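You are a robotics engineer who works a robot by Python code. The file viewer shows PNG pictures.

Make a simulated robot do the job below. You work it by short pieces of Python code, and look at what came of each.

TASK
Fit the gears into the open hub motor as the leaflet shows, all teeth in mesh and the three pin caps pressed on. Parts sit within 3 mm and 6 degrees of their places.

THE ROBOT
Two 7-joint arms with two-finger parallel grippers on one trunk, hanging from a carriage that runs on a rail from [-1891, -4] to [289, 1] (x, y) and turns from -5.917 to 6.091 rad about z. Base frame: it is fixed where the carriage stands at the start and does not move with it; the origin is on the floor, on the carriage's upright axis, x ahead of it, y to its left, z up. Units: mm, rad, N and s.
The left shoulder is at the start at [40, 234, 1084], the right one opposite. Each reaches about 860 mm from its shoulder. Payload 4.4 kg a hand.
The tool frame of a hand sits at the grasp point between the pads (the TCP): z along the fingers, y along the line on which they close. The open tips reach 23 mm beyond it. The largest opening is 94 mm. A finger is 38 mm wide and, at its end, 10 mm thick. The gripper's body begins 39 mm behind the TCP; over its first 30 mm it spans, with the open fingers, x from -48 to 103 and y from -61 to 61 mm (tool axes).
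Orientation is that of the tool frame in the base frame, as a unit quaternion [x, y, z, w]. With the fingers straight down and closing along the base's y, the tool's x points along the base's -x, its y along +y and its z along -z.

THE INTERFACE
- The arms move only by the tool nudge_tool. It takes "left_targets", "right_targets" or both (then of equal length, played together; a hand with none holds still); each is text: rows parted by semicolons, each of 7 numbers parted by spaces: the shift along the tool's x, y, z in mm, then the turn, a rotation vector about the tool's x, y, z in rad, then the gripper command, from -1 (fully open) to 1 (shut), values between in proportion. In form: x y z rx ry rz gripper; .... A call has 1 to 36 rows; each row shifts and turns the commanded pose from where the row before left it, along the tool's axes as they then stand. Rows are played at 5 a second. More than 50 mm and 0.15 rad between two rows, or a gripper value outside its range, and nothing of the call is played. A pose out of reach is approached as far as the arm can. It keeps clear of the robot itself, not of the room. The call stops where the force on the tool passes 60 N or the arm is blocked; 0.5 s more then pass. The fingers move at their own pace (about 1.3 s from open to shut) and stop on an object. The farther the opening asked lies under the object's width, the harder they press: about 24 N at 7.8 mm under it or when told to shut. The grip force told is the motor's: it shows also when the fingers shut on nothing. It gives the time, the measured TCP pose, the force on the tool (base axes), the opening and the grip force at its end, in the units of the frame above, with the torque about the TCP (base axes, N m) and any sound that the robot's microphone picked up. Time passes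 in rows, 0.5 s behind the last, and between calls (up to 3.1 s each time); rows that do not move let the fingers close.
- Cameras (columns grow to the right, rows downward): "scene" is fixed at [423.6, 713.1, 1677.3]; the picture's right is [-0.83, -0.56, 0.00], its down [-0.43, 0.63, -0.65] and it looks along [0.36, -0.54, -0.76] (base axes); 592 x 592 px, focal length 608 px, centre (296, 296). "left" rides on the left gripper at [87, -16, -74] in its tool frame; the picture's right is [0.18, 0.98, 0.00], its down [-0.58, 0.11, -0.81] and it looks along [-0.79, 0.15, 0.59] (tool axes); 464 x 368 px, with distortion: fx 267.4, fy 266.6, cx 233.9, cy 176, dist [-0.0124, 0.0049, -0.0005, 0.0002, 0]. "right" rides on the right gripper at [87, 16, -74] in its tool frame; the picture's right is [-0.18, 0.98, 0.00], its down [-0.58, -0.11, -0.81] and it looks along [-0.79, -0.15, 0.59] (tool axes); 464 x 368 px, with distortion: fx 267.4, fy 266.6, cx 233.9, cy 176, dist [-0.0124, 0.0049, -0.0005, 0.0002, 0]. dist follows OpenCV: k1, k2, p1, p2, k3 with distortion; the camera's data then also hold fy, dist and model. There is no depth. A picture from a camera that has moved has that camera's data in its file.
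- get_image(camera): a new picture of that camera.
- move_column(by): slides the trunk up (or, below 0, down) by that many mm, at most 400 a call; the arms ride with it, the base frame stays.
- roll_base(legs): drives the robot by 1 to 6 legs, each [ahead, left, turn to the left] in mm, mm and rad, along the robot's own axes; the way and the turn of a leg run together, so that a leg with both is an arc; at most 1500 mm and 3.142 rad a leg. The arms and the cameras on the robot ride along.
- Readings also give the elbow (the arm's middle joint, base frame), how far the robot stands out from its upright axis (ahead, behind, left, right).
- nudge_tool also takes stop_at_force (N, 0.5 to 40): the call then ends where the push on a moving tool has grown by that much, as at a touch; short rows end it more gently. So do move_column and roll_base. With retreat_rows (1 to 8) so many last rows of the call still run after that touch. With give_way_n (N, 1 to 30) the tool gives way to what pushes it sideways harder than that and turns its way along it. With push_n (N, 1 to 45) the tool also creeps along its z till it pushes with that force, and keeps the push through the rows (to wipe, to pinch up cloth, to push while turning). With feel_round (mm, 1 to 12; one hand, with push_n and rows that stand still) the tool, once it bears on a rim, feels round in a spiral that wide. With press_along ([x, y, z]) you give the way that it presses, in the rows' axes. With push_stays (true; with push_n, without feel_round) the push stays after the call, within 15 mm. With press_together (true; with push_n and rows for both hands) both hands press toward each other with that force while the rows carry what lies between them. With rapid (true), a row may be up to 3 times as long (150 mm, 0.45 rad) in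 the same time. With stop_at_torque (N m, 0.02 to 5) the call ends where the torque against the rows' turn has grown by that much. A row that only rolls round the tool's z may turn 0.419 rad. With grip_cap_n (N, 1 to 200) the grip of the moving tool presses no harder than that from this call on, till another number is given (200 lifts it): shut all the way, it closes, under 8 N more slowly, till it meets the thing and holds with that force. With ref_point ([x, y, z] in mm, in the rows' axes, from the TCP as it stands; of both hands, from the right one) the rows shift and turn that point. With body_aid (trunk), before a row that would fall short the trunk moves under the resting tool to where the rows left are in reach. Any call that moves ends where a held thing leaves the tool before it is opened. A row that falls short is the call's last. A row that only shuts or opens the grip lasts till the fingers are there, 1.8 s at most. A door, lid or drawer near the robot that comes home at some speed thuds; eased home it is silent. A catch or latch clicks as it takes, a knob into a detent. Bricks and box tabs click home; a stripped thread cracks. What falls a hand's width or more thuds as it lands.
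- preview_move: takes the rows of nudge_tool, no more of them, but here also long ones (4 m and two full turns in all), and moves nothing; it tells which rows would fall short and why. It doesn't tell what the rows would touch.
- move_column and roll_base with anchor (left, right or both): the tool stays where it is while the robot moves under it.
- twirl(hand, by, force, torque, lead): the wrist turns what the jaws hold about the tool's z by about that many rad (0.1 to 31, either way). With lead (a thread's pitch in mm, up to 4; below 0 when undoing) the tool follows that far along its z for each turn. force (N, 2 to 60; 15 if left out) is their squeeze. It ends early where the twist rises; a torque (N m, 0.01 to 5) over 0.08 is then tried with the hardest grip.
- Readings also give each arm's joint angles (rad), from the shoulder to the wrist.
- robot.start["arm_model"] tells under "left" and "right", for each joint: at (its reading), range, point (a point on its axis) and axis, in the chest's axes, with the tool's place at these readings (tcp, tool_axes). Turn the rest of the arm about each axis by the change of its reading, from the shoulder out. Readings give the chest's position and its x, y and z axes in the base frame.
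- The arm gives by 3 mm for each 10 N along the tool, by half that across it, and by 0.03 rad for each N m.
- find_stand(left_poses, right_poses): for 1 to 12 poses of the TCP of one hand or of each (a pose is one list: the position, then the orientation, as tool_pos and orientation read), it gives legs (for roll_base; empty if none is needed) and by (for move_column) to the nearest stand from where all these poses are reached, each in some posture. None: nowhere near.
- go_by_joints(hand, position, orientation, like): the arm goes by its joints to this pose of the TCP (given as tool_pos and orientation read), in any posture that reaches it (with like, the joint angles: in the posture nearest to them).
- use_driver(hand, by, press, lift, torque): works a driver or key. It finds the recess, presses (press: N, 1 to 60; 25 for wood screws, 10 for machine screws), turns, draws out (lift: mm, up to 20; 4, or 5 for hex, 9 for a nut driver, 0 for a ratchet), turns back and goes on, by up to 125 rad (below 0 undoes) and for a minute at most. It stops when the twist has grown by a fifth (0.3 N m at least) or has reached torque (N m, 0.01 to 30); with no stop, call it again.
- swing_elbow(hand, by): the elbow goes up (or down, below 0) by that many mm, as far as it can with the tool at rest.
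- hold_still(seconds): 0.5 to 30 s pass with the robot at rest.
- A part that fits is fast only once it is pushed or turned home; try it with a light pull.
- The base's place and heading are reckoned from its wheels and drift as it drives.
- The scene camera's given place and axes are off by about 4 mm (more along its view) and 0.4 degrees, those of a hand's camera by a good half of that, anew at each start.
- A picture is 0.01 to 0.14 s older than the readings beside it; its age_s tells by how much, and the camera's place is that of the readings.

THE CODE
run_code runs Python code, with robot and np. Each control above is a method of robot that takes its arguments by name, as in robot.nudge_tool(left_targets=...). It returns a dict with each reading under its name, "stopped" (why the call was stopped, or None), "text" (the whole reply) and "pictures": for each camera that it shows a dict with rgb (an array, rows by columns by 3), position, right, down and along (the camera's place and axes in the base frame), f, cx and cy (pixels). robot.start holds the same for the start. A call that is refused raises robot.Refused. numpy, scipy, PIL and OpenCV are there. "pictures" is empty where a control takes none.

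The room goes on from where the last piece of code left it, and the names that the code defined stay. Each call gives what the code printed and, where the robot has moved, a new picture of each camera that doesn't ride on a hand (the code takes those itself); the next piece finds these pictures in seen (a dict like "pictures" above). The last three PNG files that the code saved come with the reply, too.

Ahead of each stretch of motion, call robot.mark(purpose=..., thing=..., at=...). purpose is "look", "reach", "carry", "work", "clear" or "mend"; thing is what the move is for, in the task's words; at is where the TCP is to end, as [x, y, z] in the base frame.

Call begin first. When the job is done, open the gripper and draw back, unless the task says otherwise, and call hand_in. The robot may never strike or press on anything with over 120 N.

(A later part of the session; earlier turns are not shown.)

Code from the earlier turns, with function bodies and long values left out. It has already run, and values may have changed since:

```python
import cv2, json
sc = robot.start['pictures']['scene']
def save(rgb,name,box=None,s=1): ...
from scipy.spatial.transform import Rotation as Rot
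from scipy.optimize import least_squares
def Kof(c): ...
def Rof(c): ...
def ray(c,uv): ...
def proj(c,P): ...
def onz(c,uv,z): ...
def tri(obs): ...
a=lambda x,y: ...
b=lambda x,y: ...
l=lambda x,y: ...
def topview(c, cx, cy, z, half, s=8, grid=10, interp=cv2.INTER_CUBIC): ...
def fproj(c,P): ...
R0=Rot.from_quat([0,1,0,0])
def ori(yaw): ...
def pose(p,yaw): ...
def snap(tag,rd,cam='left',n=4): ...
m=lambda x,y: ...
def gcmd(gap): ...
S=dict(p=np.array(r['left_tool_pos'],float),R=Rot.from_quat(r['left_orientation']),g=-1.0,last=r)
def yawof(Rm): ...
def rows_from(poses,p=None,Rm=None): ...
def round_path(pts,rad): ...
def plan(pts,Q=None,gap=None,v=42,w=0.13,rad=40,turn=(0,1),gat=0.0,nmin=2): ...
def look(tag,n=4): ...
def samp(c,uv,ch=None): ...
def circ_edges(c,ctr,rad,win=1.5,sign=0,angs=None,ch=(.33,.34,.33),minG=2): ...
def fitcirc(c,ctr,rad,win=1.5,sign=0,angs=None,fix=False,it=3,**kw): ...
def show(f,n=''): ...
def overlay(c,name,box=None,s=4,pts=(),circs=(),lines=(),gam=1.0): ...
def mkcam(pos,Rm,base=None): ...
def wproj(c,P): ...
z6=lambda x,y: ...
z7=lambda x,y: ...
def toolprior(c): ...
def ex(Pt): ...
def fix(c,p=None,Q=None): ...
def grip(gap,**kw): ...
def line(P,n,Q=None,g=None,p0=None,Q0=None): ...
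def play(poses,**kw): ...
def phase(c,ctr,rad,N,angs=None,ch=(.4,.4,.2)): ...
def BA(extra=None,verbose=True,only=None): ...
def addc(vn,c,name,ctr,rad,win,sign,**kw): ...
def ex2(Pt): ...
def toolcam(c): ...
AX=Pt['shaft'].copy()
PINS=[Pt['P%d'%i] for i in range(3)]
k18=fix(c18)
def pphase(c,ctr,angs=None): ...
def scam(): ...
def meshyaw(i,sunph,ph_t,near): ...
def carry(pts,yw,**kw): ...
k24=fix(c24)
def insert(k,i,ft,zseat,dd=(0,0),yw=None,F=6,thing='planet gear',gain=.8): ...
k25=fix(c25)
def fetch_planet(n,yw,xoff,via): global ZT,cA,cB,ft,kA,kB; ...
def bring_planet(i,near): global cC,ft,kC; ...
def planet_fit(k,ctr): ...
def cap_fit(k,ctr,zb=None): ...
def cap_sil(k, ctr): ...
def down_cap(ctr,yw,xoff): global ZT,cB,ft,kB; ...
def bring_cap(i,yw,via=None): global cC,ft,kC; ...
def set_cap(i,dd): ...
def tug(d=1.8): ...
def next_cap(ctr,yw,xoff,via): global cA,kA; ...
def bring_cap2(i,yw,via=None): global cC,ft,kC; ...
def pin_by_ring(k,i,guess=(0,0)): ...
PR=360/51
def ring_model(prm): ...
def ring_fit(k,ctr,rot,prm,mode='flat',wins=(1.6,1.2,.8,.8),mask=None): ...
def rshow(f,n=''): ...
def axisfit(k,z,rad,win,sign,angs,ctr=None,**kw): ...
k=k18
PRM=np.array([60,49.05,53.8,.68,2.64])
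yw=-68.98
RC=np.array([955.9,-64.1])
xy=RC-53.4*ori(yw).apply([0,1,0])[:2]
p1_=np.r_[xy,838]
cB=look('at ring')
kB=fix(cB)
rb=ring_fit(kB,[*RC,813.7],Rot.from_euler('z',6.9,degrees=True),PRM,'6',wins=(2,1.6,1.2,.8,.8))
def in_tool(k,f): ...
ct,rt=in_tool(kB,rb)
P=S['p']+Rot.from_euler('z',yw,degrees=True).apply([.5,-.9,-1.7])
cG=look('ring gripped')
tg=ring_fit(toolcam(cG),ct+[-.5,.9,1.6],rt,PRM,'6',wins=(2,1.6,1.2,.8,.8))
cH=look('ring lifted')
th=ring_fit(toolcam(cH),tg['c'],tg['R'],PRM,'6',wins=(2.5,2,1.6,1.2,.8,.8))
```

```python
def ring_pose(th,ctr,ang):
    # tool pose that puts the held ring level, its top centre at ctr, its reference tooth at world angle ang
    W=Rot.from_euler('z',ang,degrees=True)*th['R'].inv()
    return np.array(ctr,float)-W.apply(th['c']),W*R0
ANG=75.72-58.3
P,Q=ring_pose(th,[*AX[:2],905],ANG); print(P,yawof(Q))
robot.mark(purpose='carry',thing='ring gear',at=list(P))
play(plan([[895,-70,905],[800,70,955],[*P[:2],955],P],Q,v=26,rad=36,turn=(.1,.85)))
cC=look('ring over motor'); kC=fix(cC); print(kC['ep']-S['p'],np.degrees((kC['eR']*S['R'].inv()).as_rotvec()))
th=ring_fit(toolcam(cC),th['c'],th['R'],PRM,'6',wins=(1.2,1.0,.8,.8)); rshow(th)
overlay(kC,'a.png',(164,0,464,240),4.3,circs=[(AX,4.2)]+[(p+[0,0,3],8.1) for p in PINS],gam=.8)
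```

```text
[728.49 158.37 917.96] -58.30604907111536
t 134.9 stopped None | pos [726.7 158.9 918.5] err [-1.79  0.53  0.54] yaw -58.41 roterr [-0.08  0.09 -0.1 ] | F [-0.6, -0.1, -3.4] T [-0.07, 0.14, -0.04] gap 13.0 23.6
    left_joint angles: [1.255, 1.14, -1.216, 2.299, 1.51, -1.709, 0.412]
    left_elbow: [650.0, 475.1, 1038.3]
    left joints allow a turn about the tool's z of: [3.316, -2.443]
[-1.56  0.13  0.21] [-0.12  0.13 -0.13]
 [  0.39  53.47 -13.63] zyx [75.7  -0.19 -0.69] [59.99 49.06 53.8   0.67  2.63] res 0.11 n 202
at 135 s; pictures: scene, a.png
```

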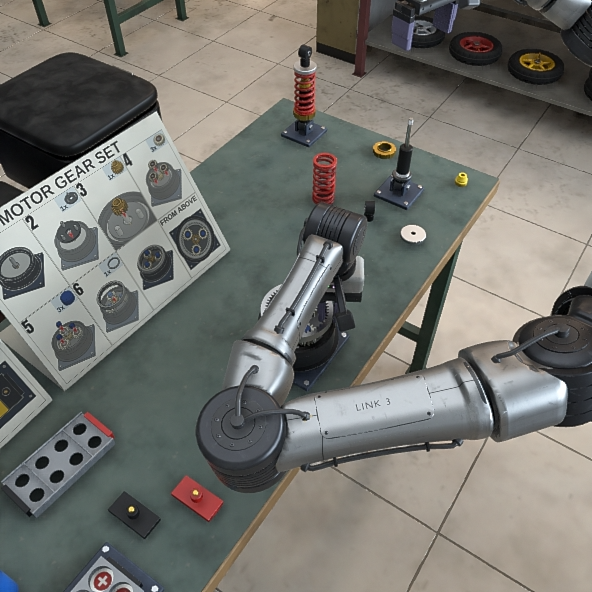

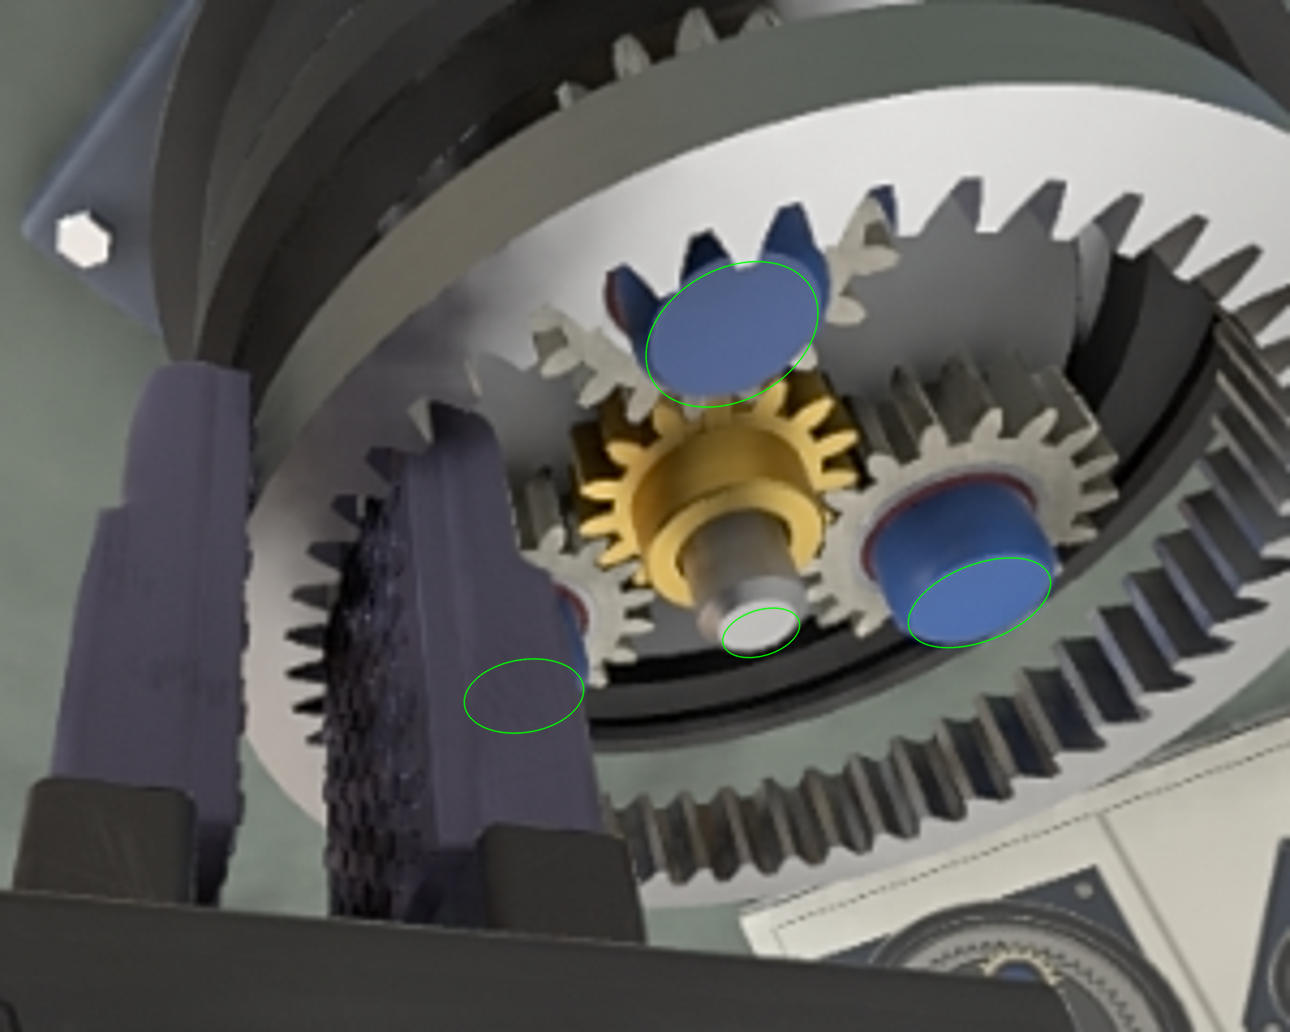

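```python
fs=fitcirc(kC,AX,4.2,1.0,-1); show(fs,'shaft'); d0=fs['c']-AX
f0=fitcirc(kC,PINS[0]+[0,0,3]+d0,8.1,.9,-1,ch=(.3,.3,.4),angs=np.arange(70,230,4)); show(f0,'cap0'); 
f1=fitcirc(kC,PINS[1]+[0,0,3]+d0,8.1,.9,0); show(f1,'cap1')
fr0=fitcirc(kC,PINS[0]+[0,0,-8]+d0,10.45,1,-1,angs=np.arange(85,225,3),fix=True,ch=(1,-1.3,.3)); show(fr0,'red0')
frim=fitcirc(kC,[*AX[:2],871.6],66,1.5,1,angs=np.r_[np.arange(-62,30,2),np.arange(180,205,2)],ch=(-.3,1,-.3),fix=True); show(frim,'rim')
print(d0,f0['c']-PINS[0],f1['c']-PINS[1],fr0['c']-PINS[0])
s=10; half=58
im=topview(kC,*AX[:2],879.5,half,s,0)
def mk(im,P,col): cv2.circle(im,(int(round((half-(P[1]-AX[1]))*s)),int(round((half-(P[0]-AX[0]))*s))),3,col,-1)
for p,ph in zip(PINS,(22,-36,84)):
    for j in range(18): t=np.radians(ph+20*j); mk(im,p+d0+19*np.array([np.cos(t),np.sin(t),0]),(255,0,255))
for j in range(15): t=np.radians(3+24*j); mk(im,AX+d0+16*np.array([np.cos(t),np.sin(t),0]),(0,0,255))
save(im,'a.png')
print(pphase(kC,fr0['c'],np.arange(35,135,.5)),pphase(kC,fr0['c'],np.arange(230,290,.5)),pphase(kC,PINS[2]+d0-[0,0,8],np.arange(-30,50,.5)),pphase(kC,PINS[1]+d0-[0,0,8],np.arange(250,310,.5)),phase(kC,AX+d0-[0,0,22],[14,15,16],15,np.arange(180,276,.5)))
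```

```text
shaft [772.69 186.6  901.48] r 4.23 res 0.06 n 72
cap0 [802.09 203.11 890.49] r 7.95 res 0.05 n 40
cap1 [745.03 203.1  890.48] r 8.06 res 0.14 n 70
red0 [801.15 203.2  879.49] r 10.45 res 0.07 n 47
rim [772.77 187.37 871.6 ] r 66.00 res 0.30 n 52
[-1.48  0.34  0.  ] [-0.82  0.41  3.  ] [-0.73  0.77  3.  ] [-1.76  0.5  -8.  ]
(np.float64(1.5829957244009818), np.float64(23.64797192961505)) (np.float64(0.8075415770461268), np.float64(14.496855278209566)) (np.float64(5.464037955762723), np.float64(21.076130891873078)) (np.float64(4.978019109899436), np.float64(21.173841551905255)) (np.float64(2.0460570299662177), np.float64(36.417088775493106))
at 135 s; pictures: a.png
```

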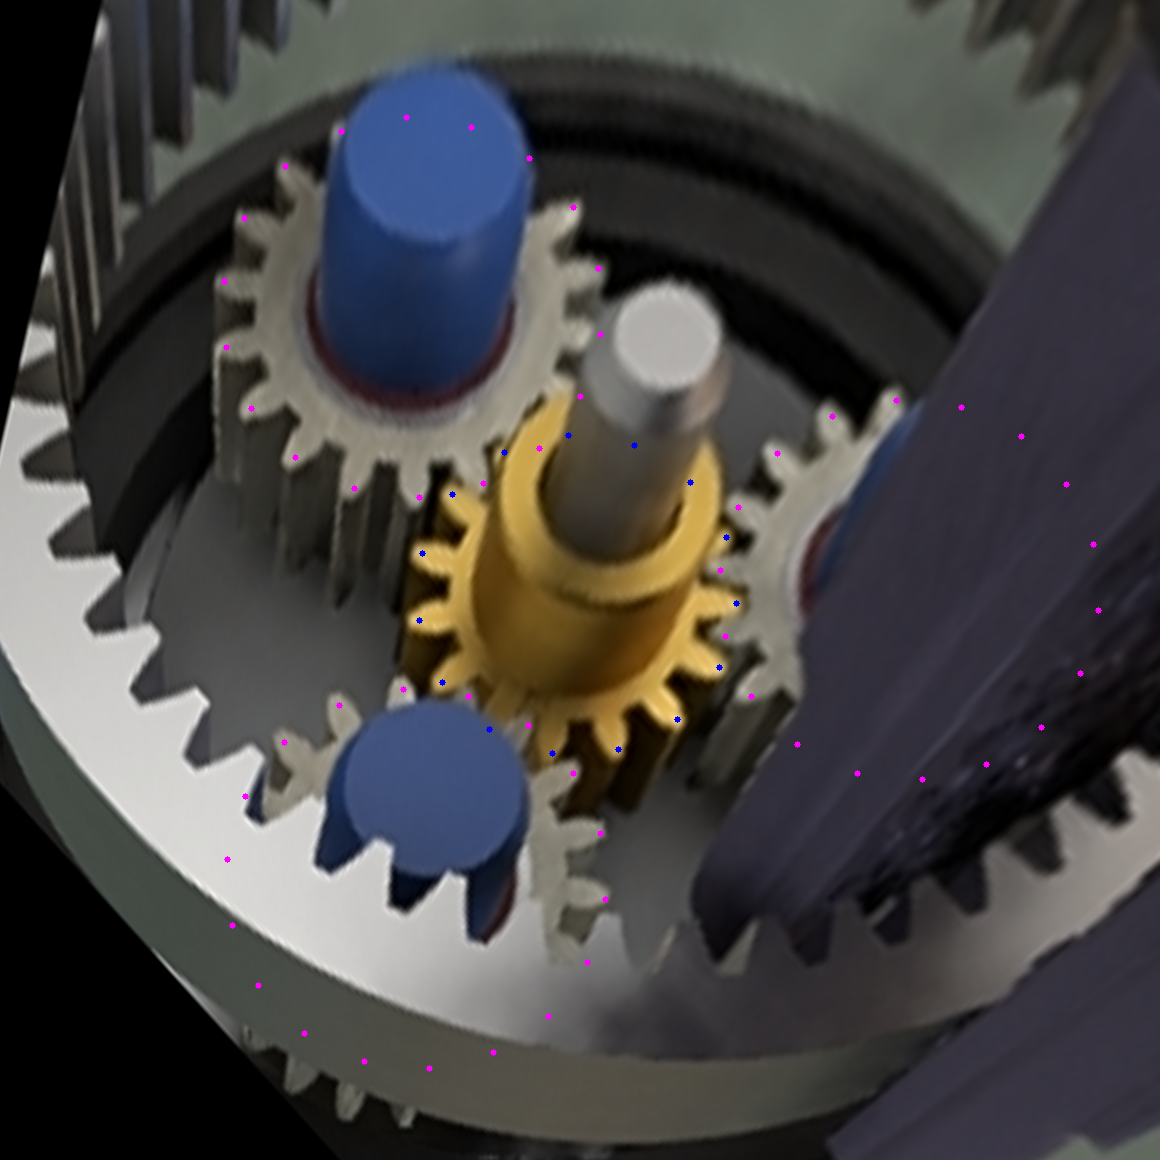

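```python
def ring_world(k,th):
    W=k['eR']*R0.inv(); return k['ep']+W.apply(th['c']),W*th['R']
cw,Rw=ring_world(kC,th); print(cw,Rw.as_euler('zyx',degrees=True))
goal=AX[:2]+[-1.3,.55]; e=goal-cw[:2]; print('offset',e); assert np.linalg.norm(e)<2.5
dR=Rot.from_rotvec(.6*(Rot.from_euler('z',17.41,degrees=True)*Rw.inv()).as_rotvec()); print(np.degrees(dR.as_rotvec()))
arm=(S['R']*R0.inv()).apply(th['c']); Q=dR*S['R']
p1_=S['p']+arm-dR.apply(arm)+[*(.8*e),-8]; p2_=np.r_[p1_[:2],890.5]
robot.mark(purpose='carry',thing='ring gear',at=[*p1_[:2],894.4])
play(line(p1_,3,Q)+line(p2_,12,p0=p1_,Q0=Q),stop_at_force=6)
cD=look('ring down'); kD=fix(cD); print(kD['ep'])
td=ring_fit(toolcam(cD),th['c'],th['R'],PRM,'6',wins=(2,1.6,1.2,1.0,.8,.8)); rshow(td)
cw,Rw=ring_world(kD,td); print(cw,Rw.as_euler('zyx',degrees=True))
overlay(kD,'a.png',(164,0,464,240),4.3,circs=[(AX,4.2)],pts=[td['uv']],gam=.8)
```

```text
[772.76 186.25 904.92] [17.27  0.2  -0.21]
offset [0.11 0.56]
[ 0.13 -0.12  0.09]
t 138.5 stopped stopped in row 15 (left hand): the force on the tool changed by as much as was asked; the commanded pose now lies on the row's line, as far along as the tool got | pos [729.  156.8 895.8] err [ 0.41 -1.93  5.3 ] yaw -58.15 roterr [-0.12 -0.1   0.06] | F [0.1, 0.3, -2.4] T [-0.06, 0.12, -0.03] gap 13.0 24.8
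    left_joint angles: [1.208, 1.141, -1.241, 2.293, 1.449, -1.674, 0.412]
    left_elbow: [647.6, 474.1, 1029.1]
    left joints allow a turn about the tool's z of: [3.316, -2.618]
    stopped in row 15 (left hand): the force on the tool changed by as much as was asked; the commanded pose now lies on the row's line, as far along as the tool got
    cmd now [728.59 158.73 895.8 ]
[728.56 157.63 894.93]
 [  0.36  53.41 -13.49] zyx [75.74 -0.05 -0.54] [59.98 49.07 53.8   0.66  2.62] res 0.10 n 207
[774.21 185.67 882.11] [17.66 -0.12  0.13]
at 138 s; pictures: scene, a.png
```

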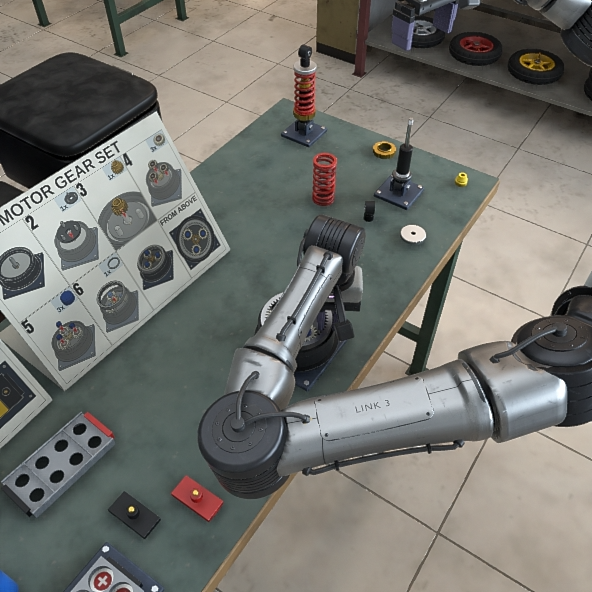

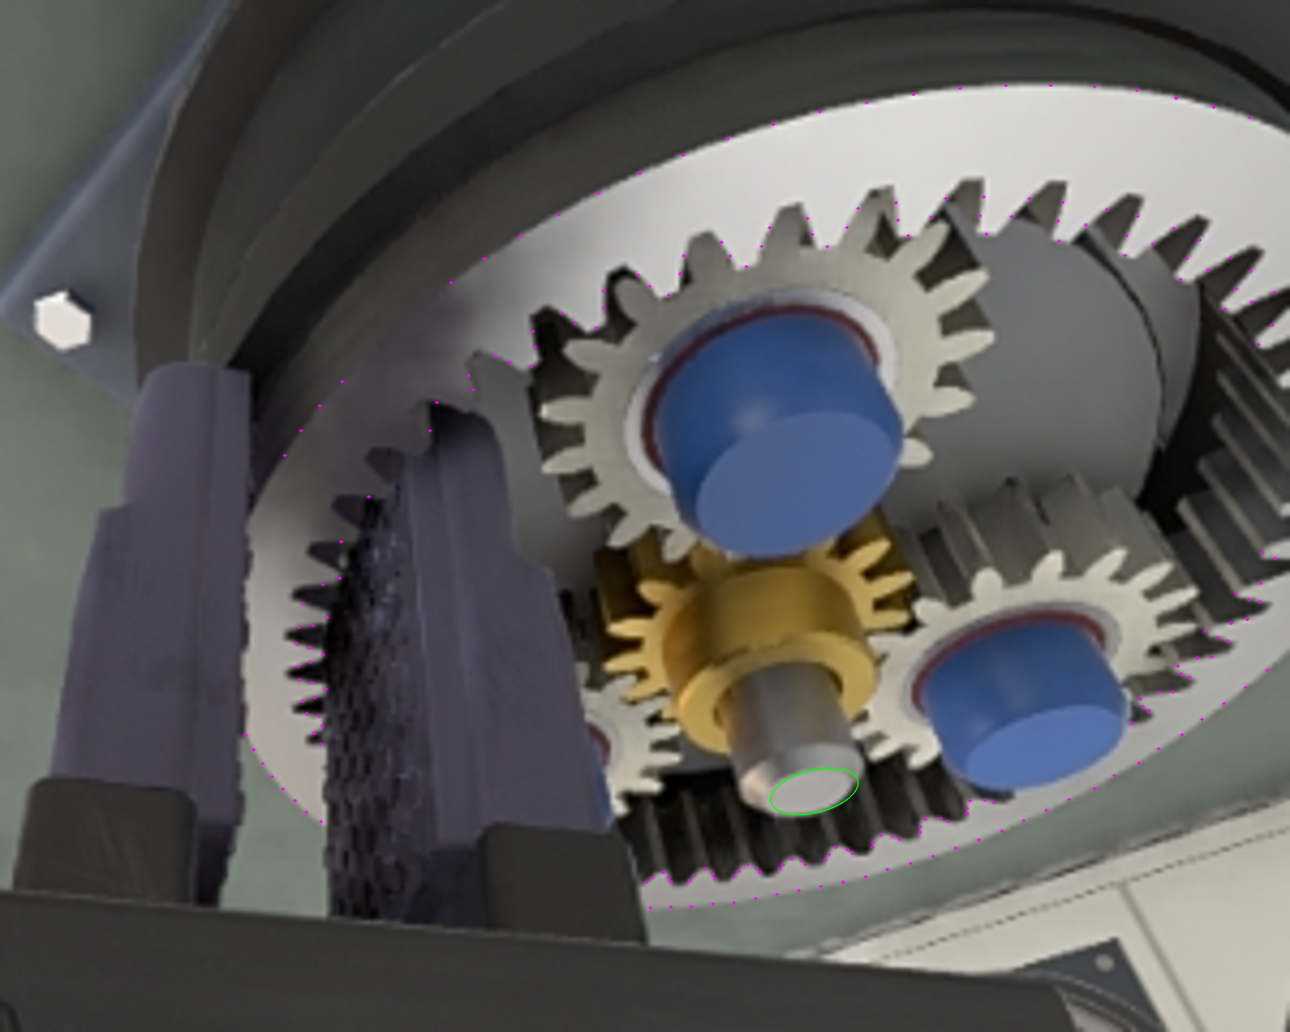

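```python
robot.mark(purpose='clear',thing='ring gear',at=list(S['p']))
grip(17.0)
cE=look('ring released'); kE=fix(cE); print(kE['ep'])
te=ring_fit(toolcam(cE),td['c']-[0,0,1.2],td['R'],PRM,'6',wins=(2,1.6,1.2,1.0,.8,.8)); rshow(te)
cw,Rw=ring_world(kE,te); print(cw,Rw.as_euler('zyx',degrees=True))
overlay(kE,'a.png',(164,0,464,240),4.3,circs=[(AX,4.2)],pts=[te['uv']],gam=.8)
```

```text
t 139.3 stopped None | pos [728.2 159.3 895.5] err [-0.39  0.57 -0.3 ] yaw -57.90 roterr [ 0.03 -0.05  0.32] | F [0.4, 0.2, 0.7] T [0.04, 0.02, 0.01] gap 17.1 0.1
    left_mean force: [-0.43, -0.93, -0.36]
    left_joint angles: [1.208, 1.145, -1.241, 2.295, 1.447, -1.672, 0.408]
    left_elbow: [649.5, 473.9, 1032.0]
    left joints allow a turn about the tool's z of: [3.316, -2.618]
[728.31 159.44 895.48]
 [  1.41  52.28 -14.56] zyx [75.58 -0.23 -0.86] [59.99 49.06 53.8   0.67  2.63] res 0.10 n 241
[773.53 186.1  881.64] [17.62 -0.01 -0.13]
at 139 s; pictures: scene, a.png
```

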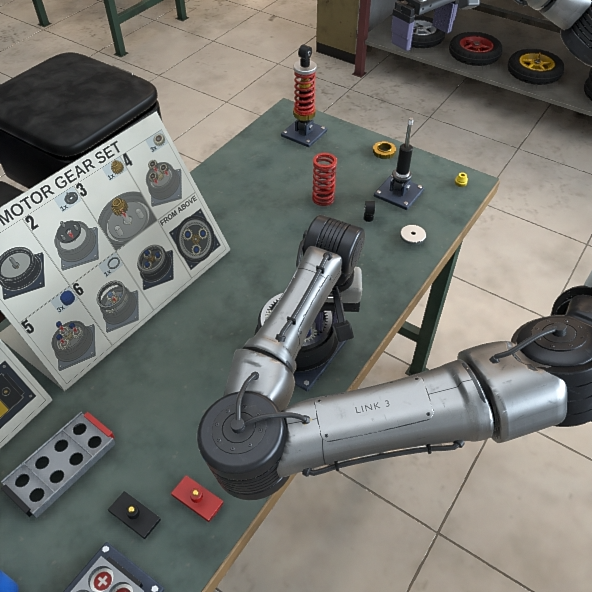

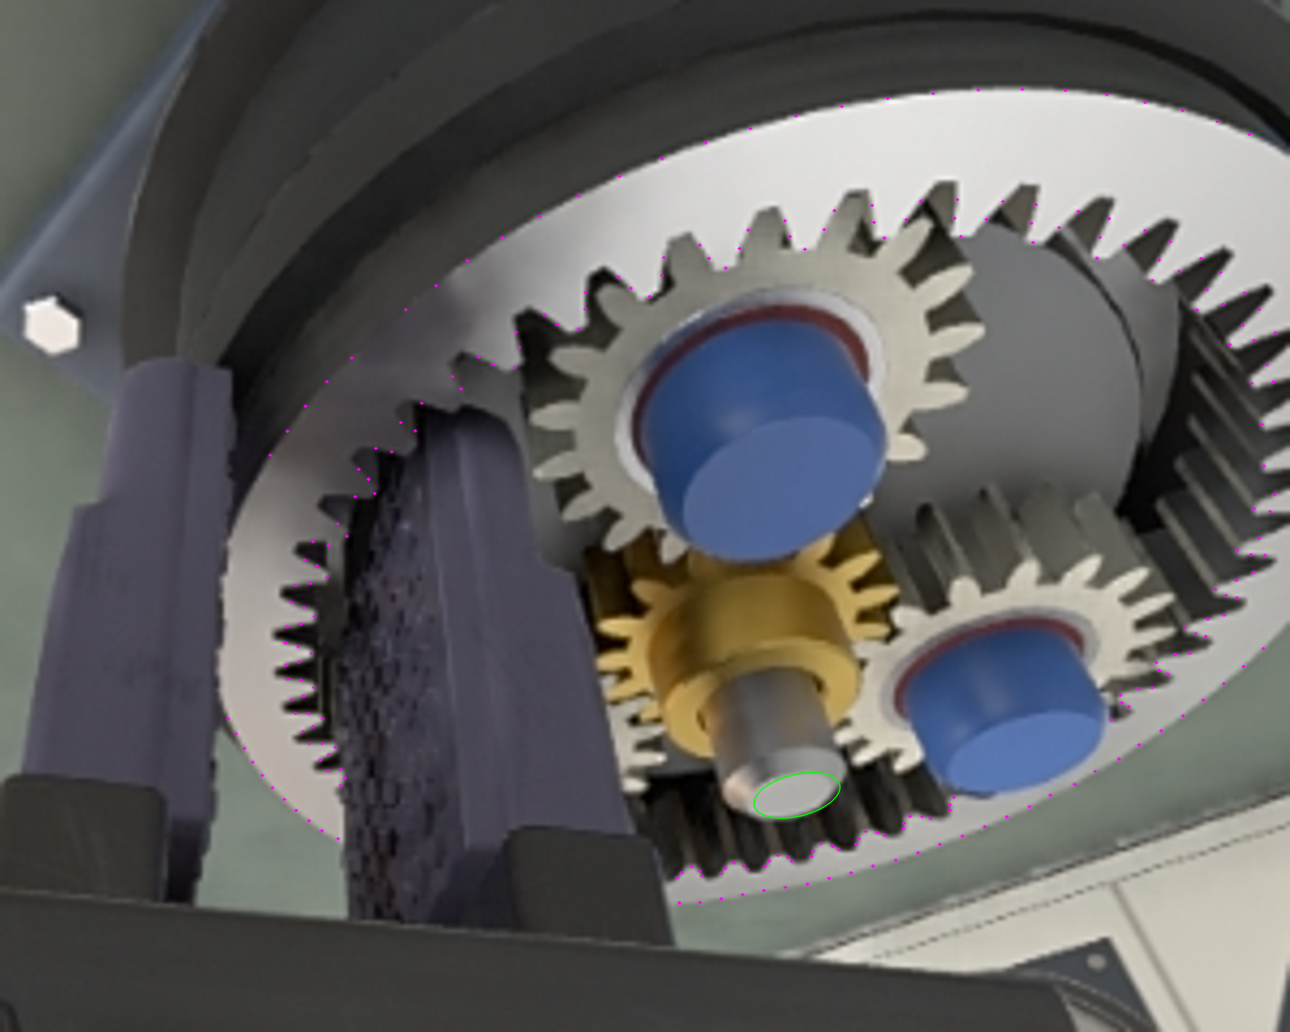

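```python
tgt=[705,226,1040]
robot.mark(purpose='clear',thing='ring gear',at=tgt)
p0=S['p'].copy(); o=S['R'].apply([-.4,-.6,0]); o[2]=0
first=[(p0+o+[0,0,z],S['R'],S['g']) for z in (2,6,12,20)]
S['p']=first[-1][0].copy(); pl=plan([[*S['p'][:2],965],tgt],-32,gap=94,v=30,rad=30,turn=(.2,1),gat=.15); S['p']=p0
play(first+pl)
cF=look('final',n=8); kF=fix(cF); print(kF['ep'])
overlay(kF,'a.png',(160,0,320,140),8,gam=.8)
ks=scam(); overlay(ks,'b.png',(245,275,350,375),9)
```

```text
t 142.1 stopped None | pos [ 705.7  227.5 1041.9] err [0.7 1.5 1.9] yaw -32.05 roterr [-0.14 -0.08 -0.05] | F [0.3, 0.6, -0.3] T [0.01, 0.0, 0.01] gap 94.0 0.1
    left_joint angles: [1.454, 1.318, -1.025, 2.318, 1.85, -1.902, 0.784]
    left_elbow: [605.3, 515.8, 1087.0]
    left joints allow a turn about the tool's z of: [3.665, -2.094]
[ 704.88  227.29 1040.73]
at 142 s; pictures: scene, a.png, b.png
```

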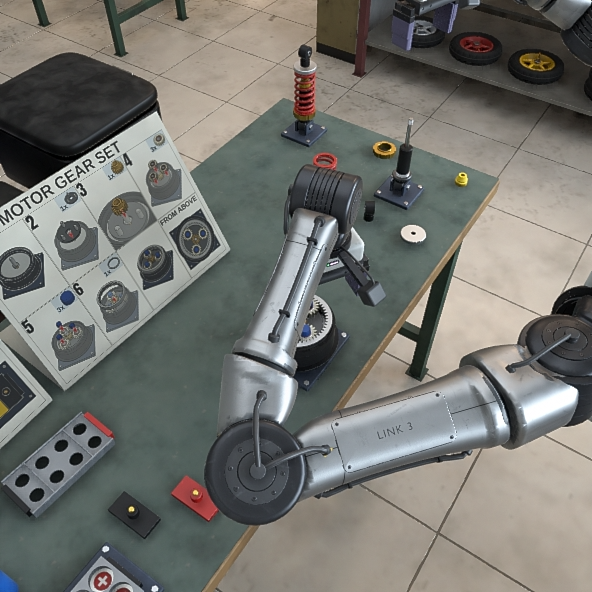

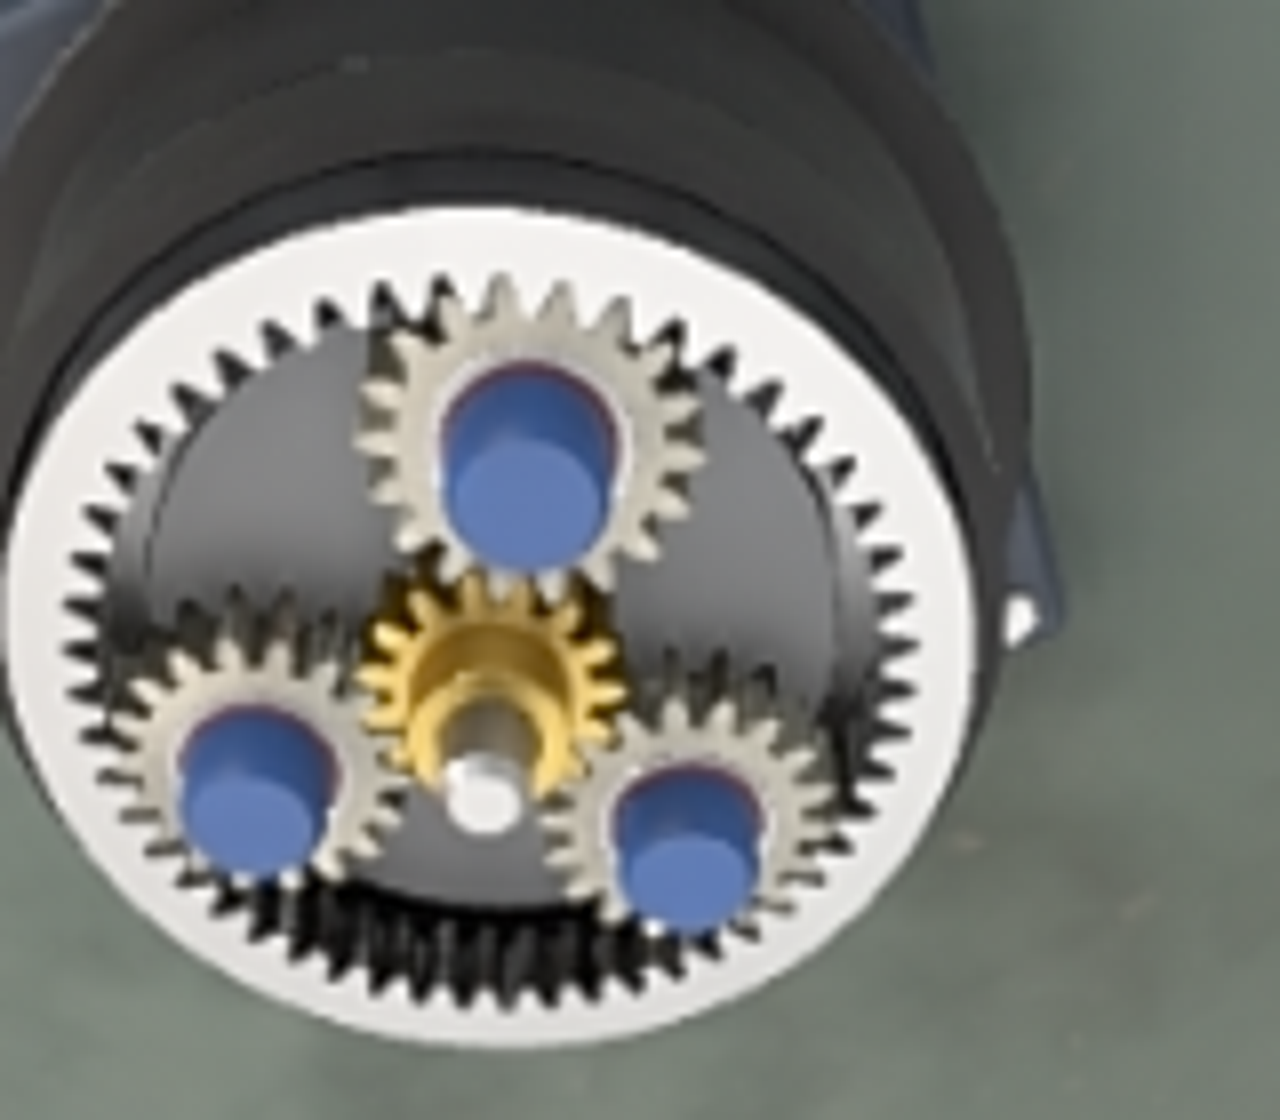

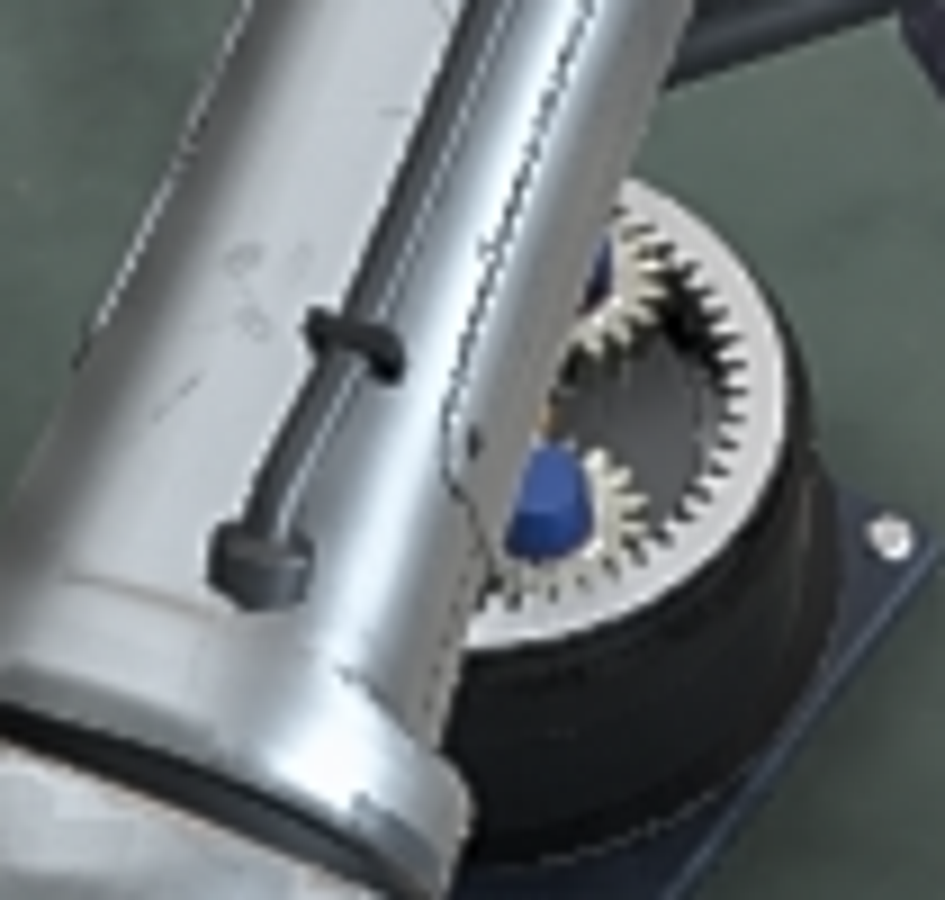

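```python
fs=fitcirc(kF,AX,4.2,1.5,-1,angs=np.arange(-120,60,4),fix=True); show(fs,'shaft'); d0=fs['c']-AX
rf=ring_fit(kF,[*(AX[:2]+d0[:2]),881.2],Rot.from_euler('z',17.6,degrees=True),PRM,'6',wins=(2,1.6,1.2,1.0,1.0)); rshow(rf,'ring')
for i in range(3):
    f=fitcirc(kF,PINS[i]+d0+[0,0,3],8.1,1.0,-1,angs=np.arange(85,215,4),fix=True); r_=pin_by_ring(kF,i,d0[:2])
    print(i,'cap off',(f['c']-PINS[i]-d0)[:2],'planet off',(r_['c']-PINS[i]-d0)[:2],'angle',np.degrees(np.arctan2(*(f['c']-fs['c'])[[1,0]])))
save(np.hstack([np.asarray(sc['rgb']),ks['rgb']]),'a.png',s=1.3)
save(topview(kF,*rf['c'][:2],880.3,66,7,0),'b.png')
overlay(kF,'c.png',None,2)
```

```text
shaft [774.61 186.78 901.48] r 4.20 res 0.06 n 45
ring [773.95 187.58 882.48] zyx [17.56 -0.09 -0.09] [60.09 48.96 53.8   0.77  2.73] res 0.09 n 374
ring [802.85 203.27 879.49] r 10.45 res 0.08 n 51
0 cap off [ 0.78 -0.19] planet off [-0.51  0.06] angle 28.8068787207909
ring [746.02 204.45 879.48] r 10.45 res 0.05 n 51
1 cap off [0.5  1.13] planet off [-0.18  1.6 ] angle 148.35448795420373
ring [773.69 154.51 879.51] r 10.45 res 0.05 n 51
2 cap off [-0.46  0.14] planet off [-1.4   0.96] angle -89.96528275912212
at 142 s; pictures: a.png, b.png, c.png
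```

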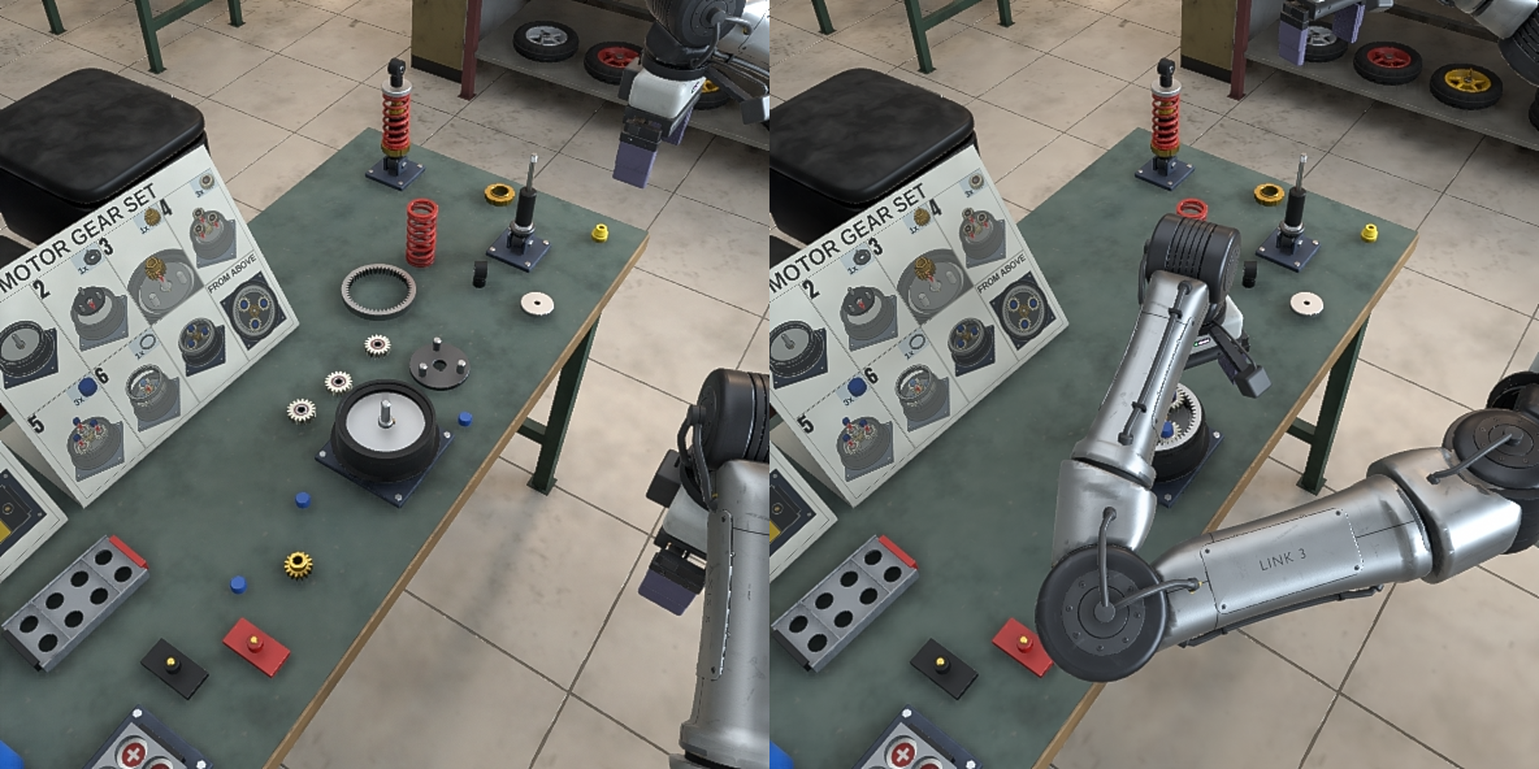

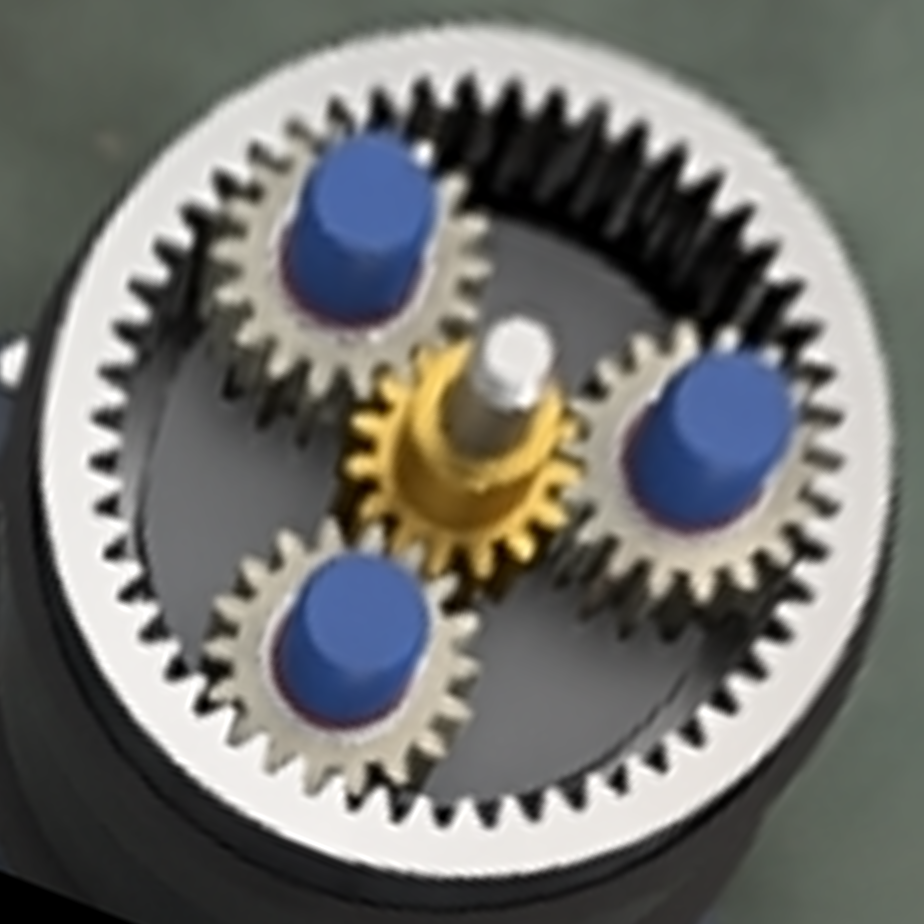

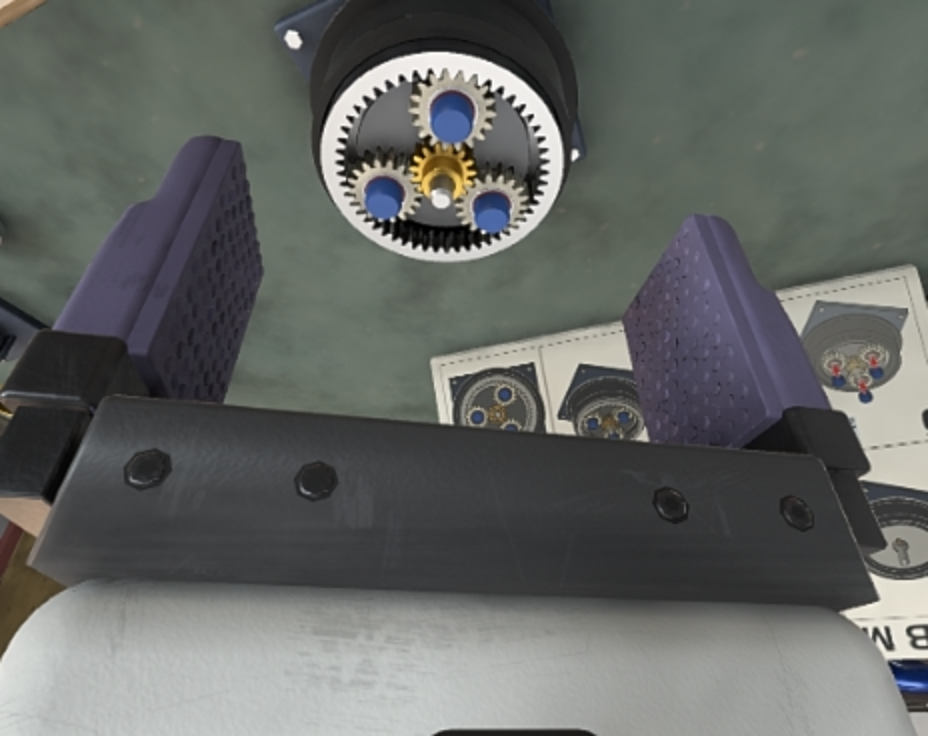

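Request:
hand_in()

```text
Handed in.
```

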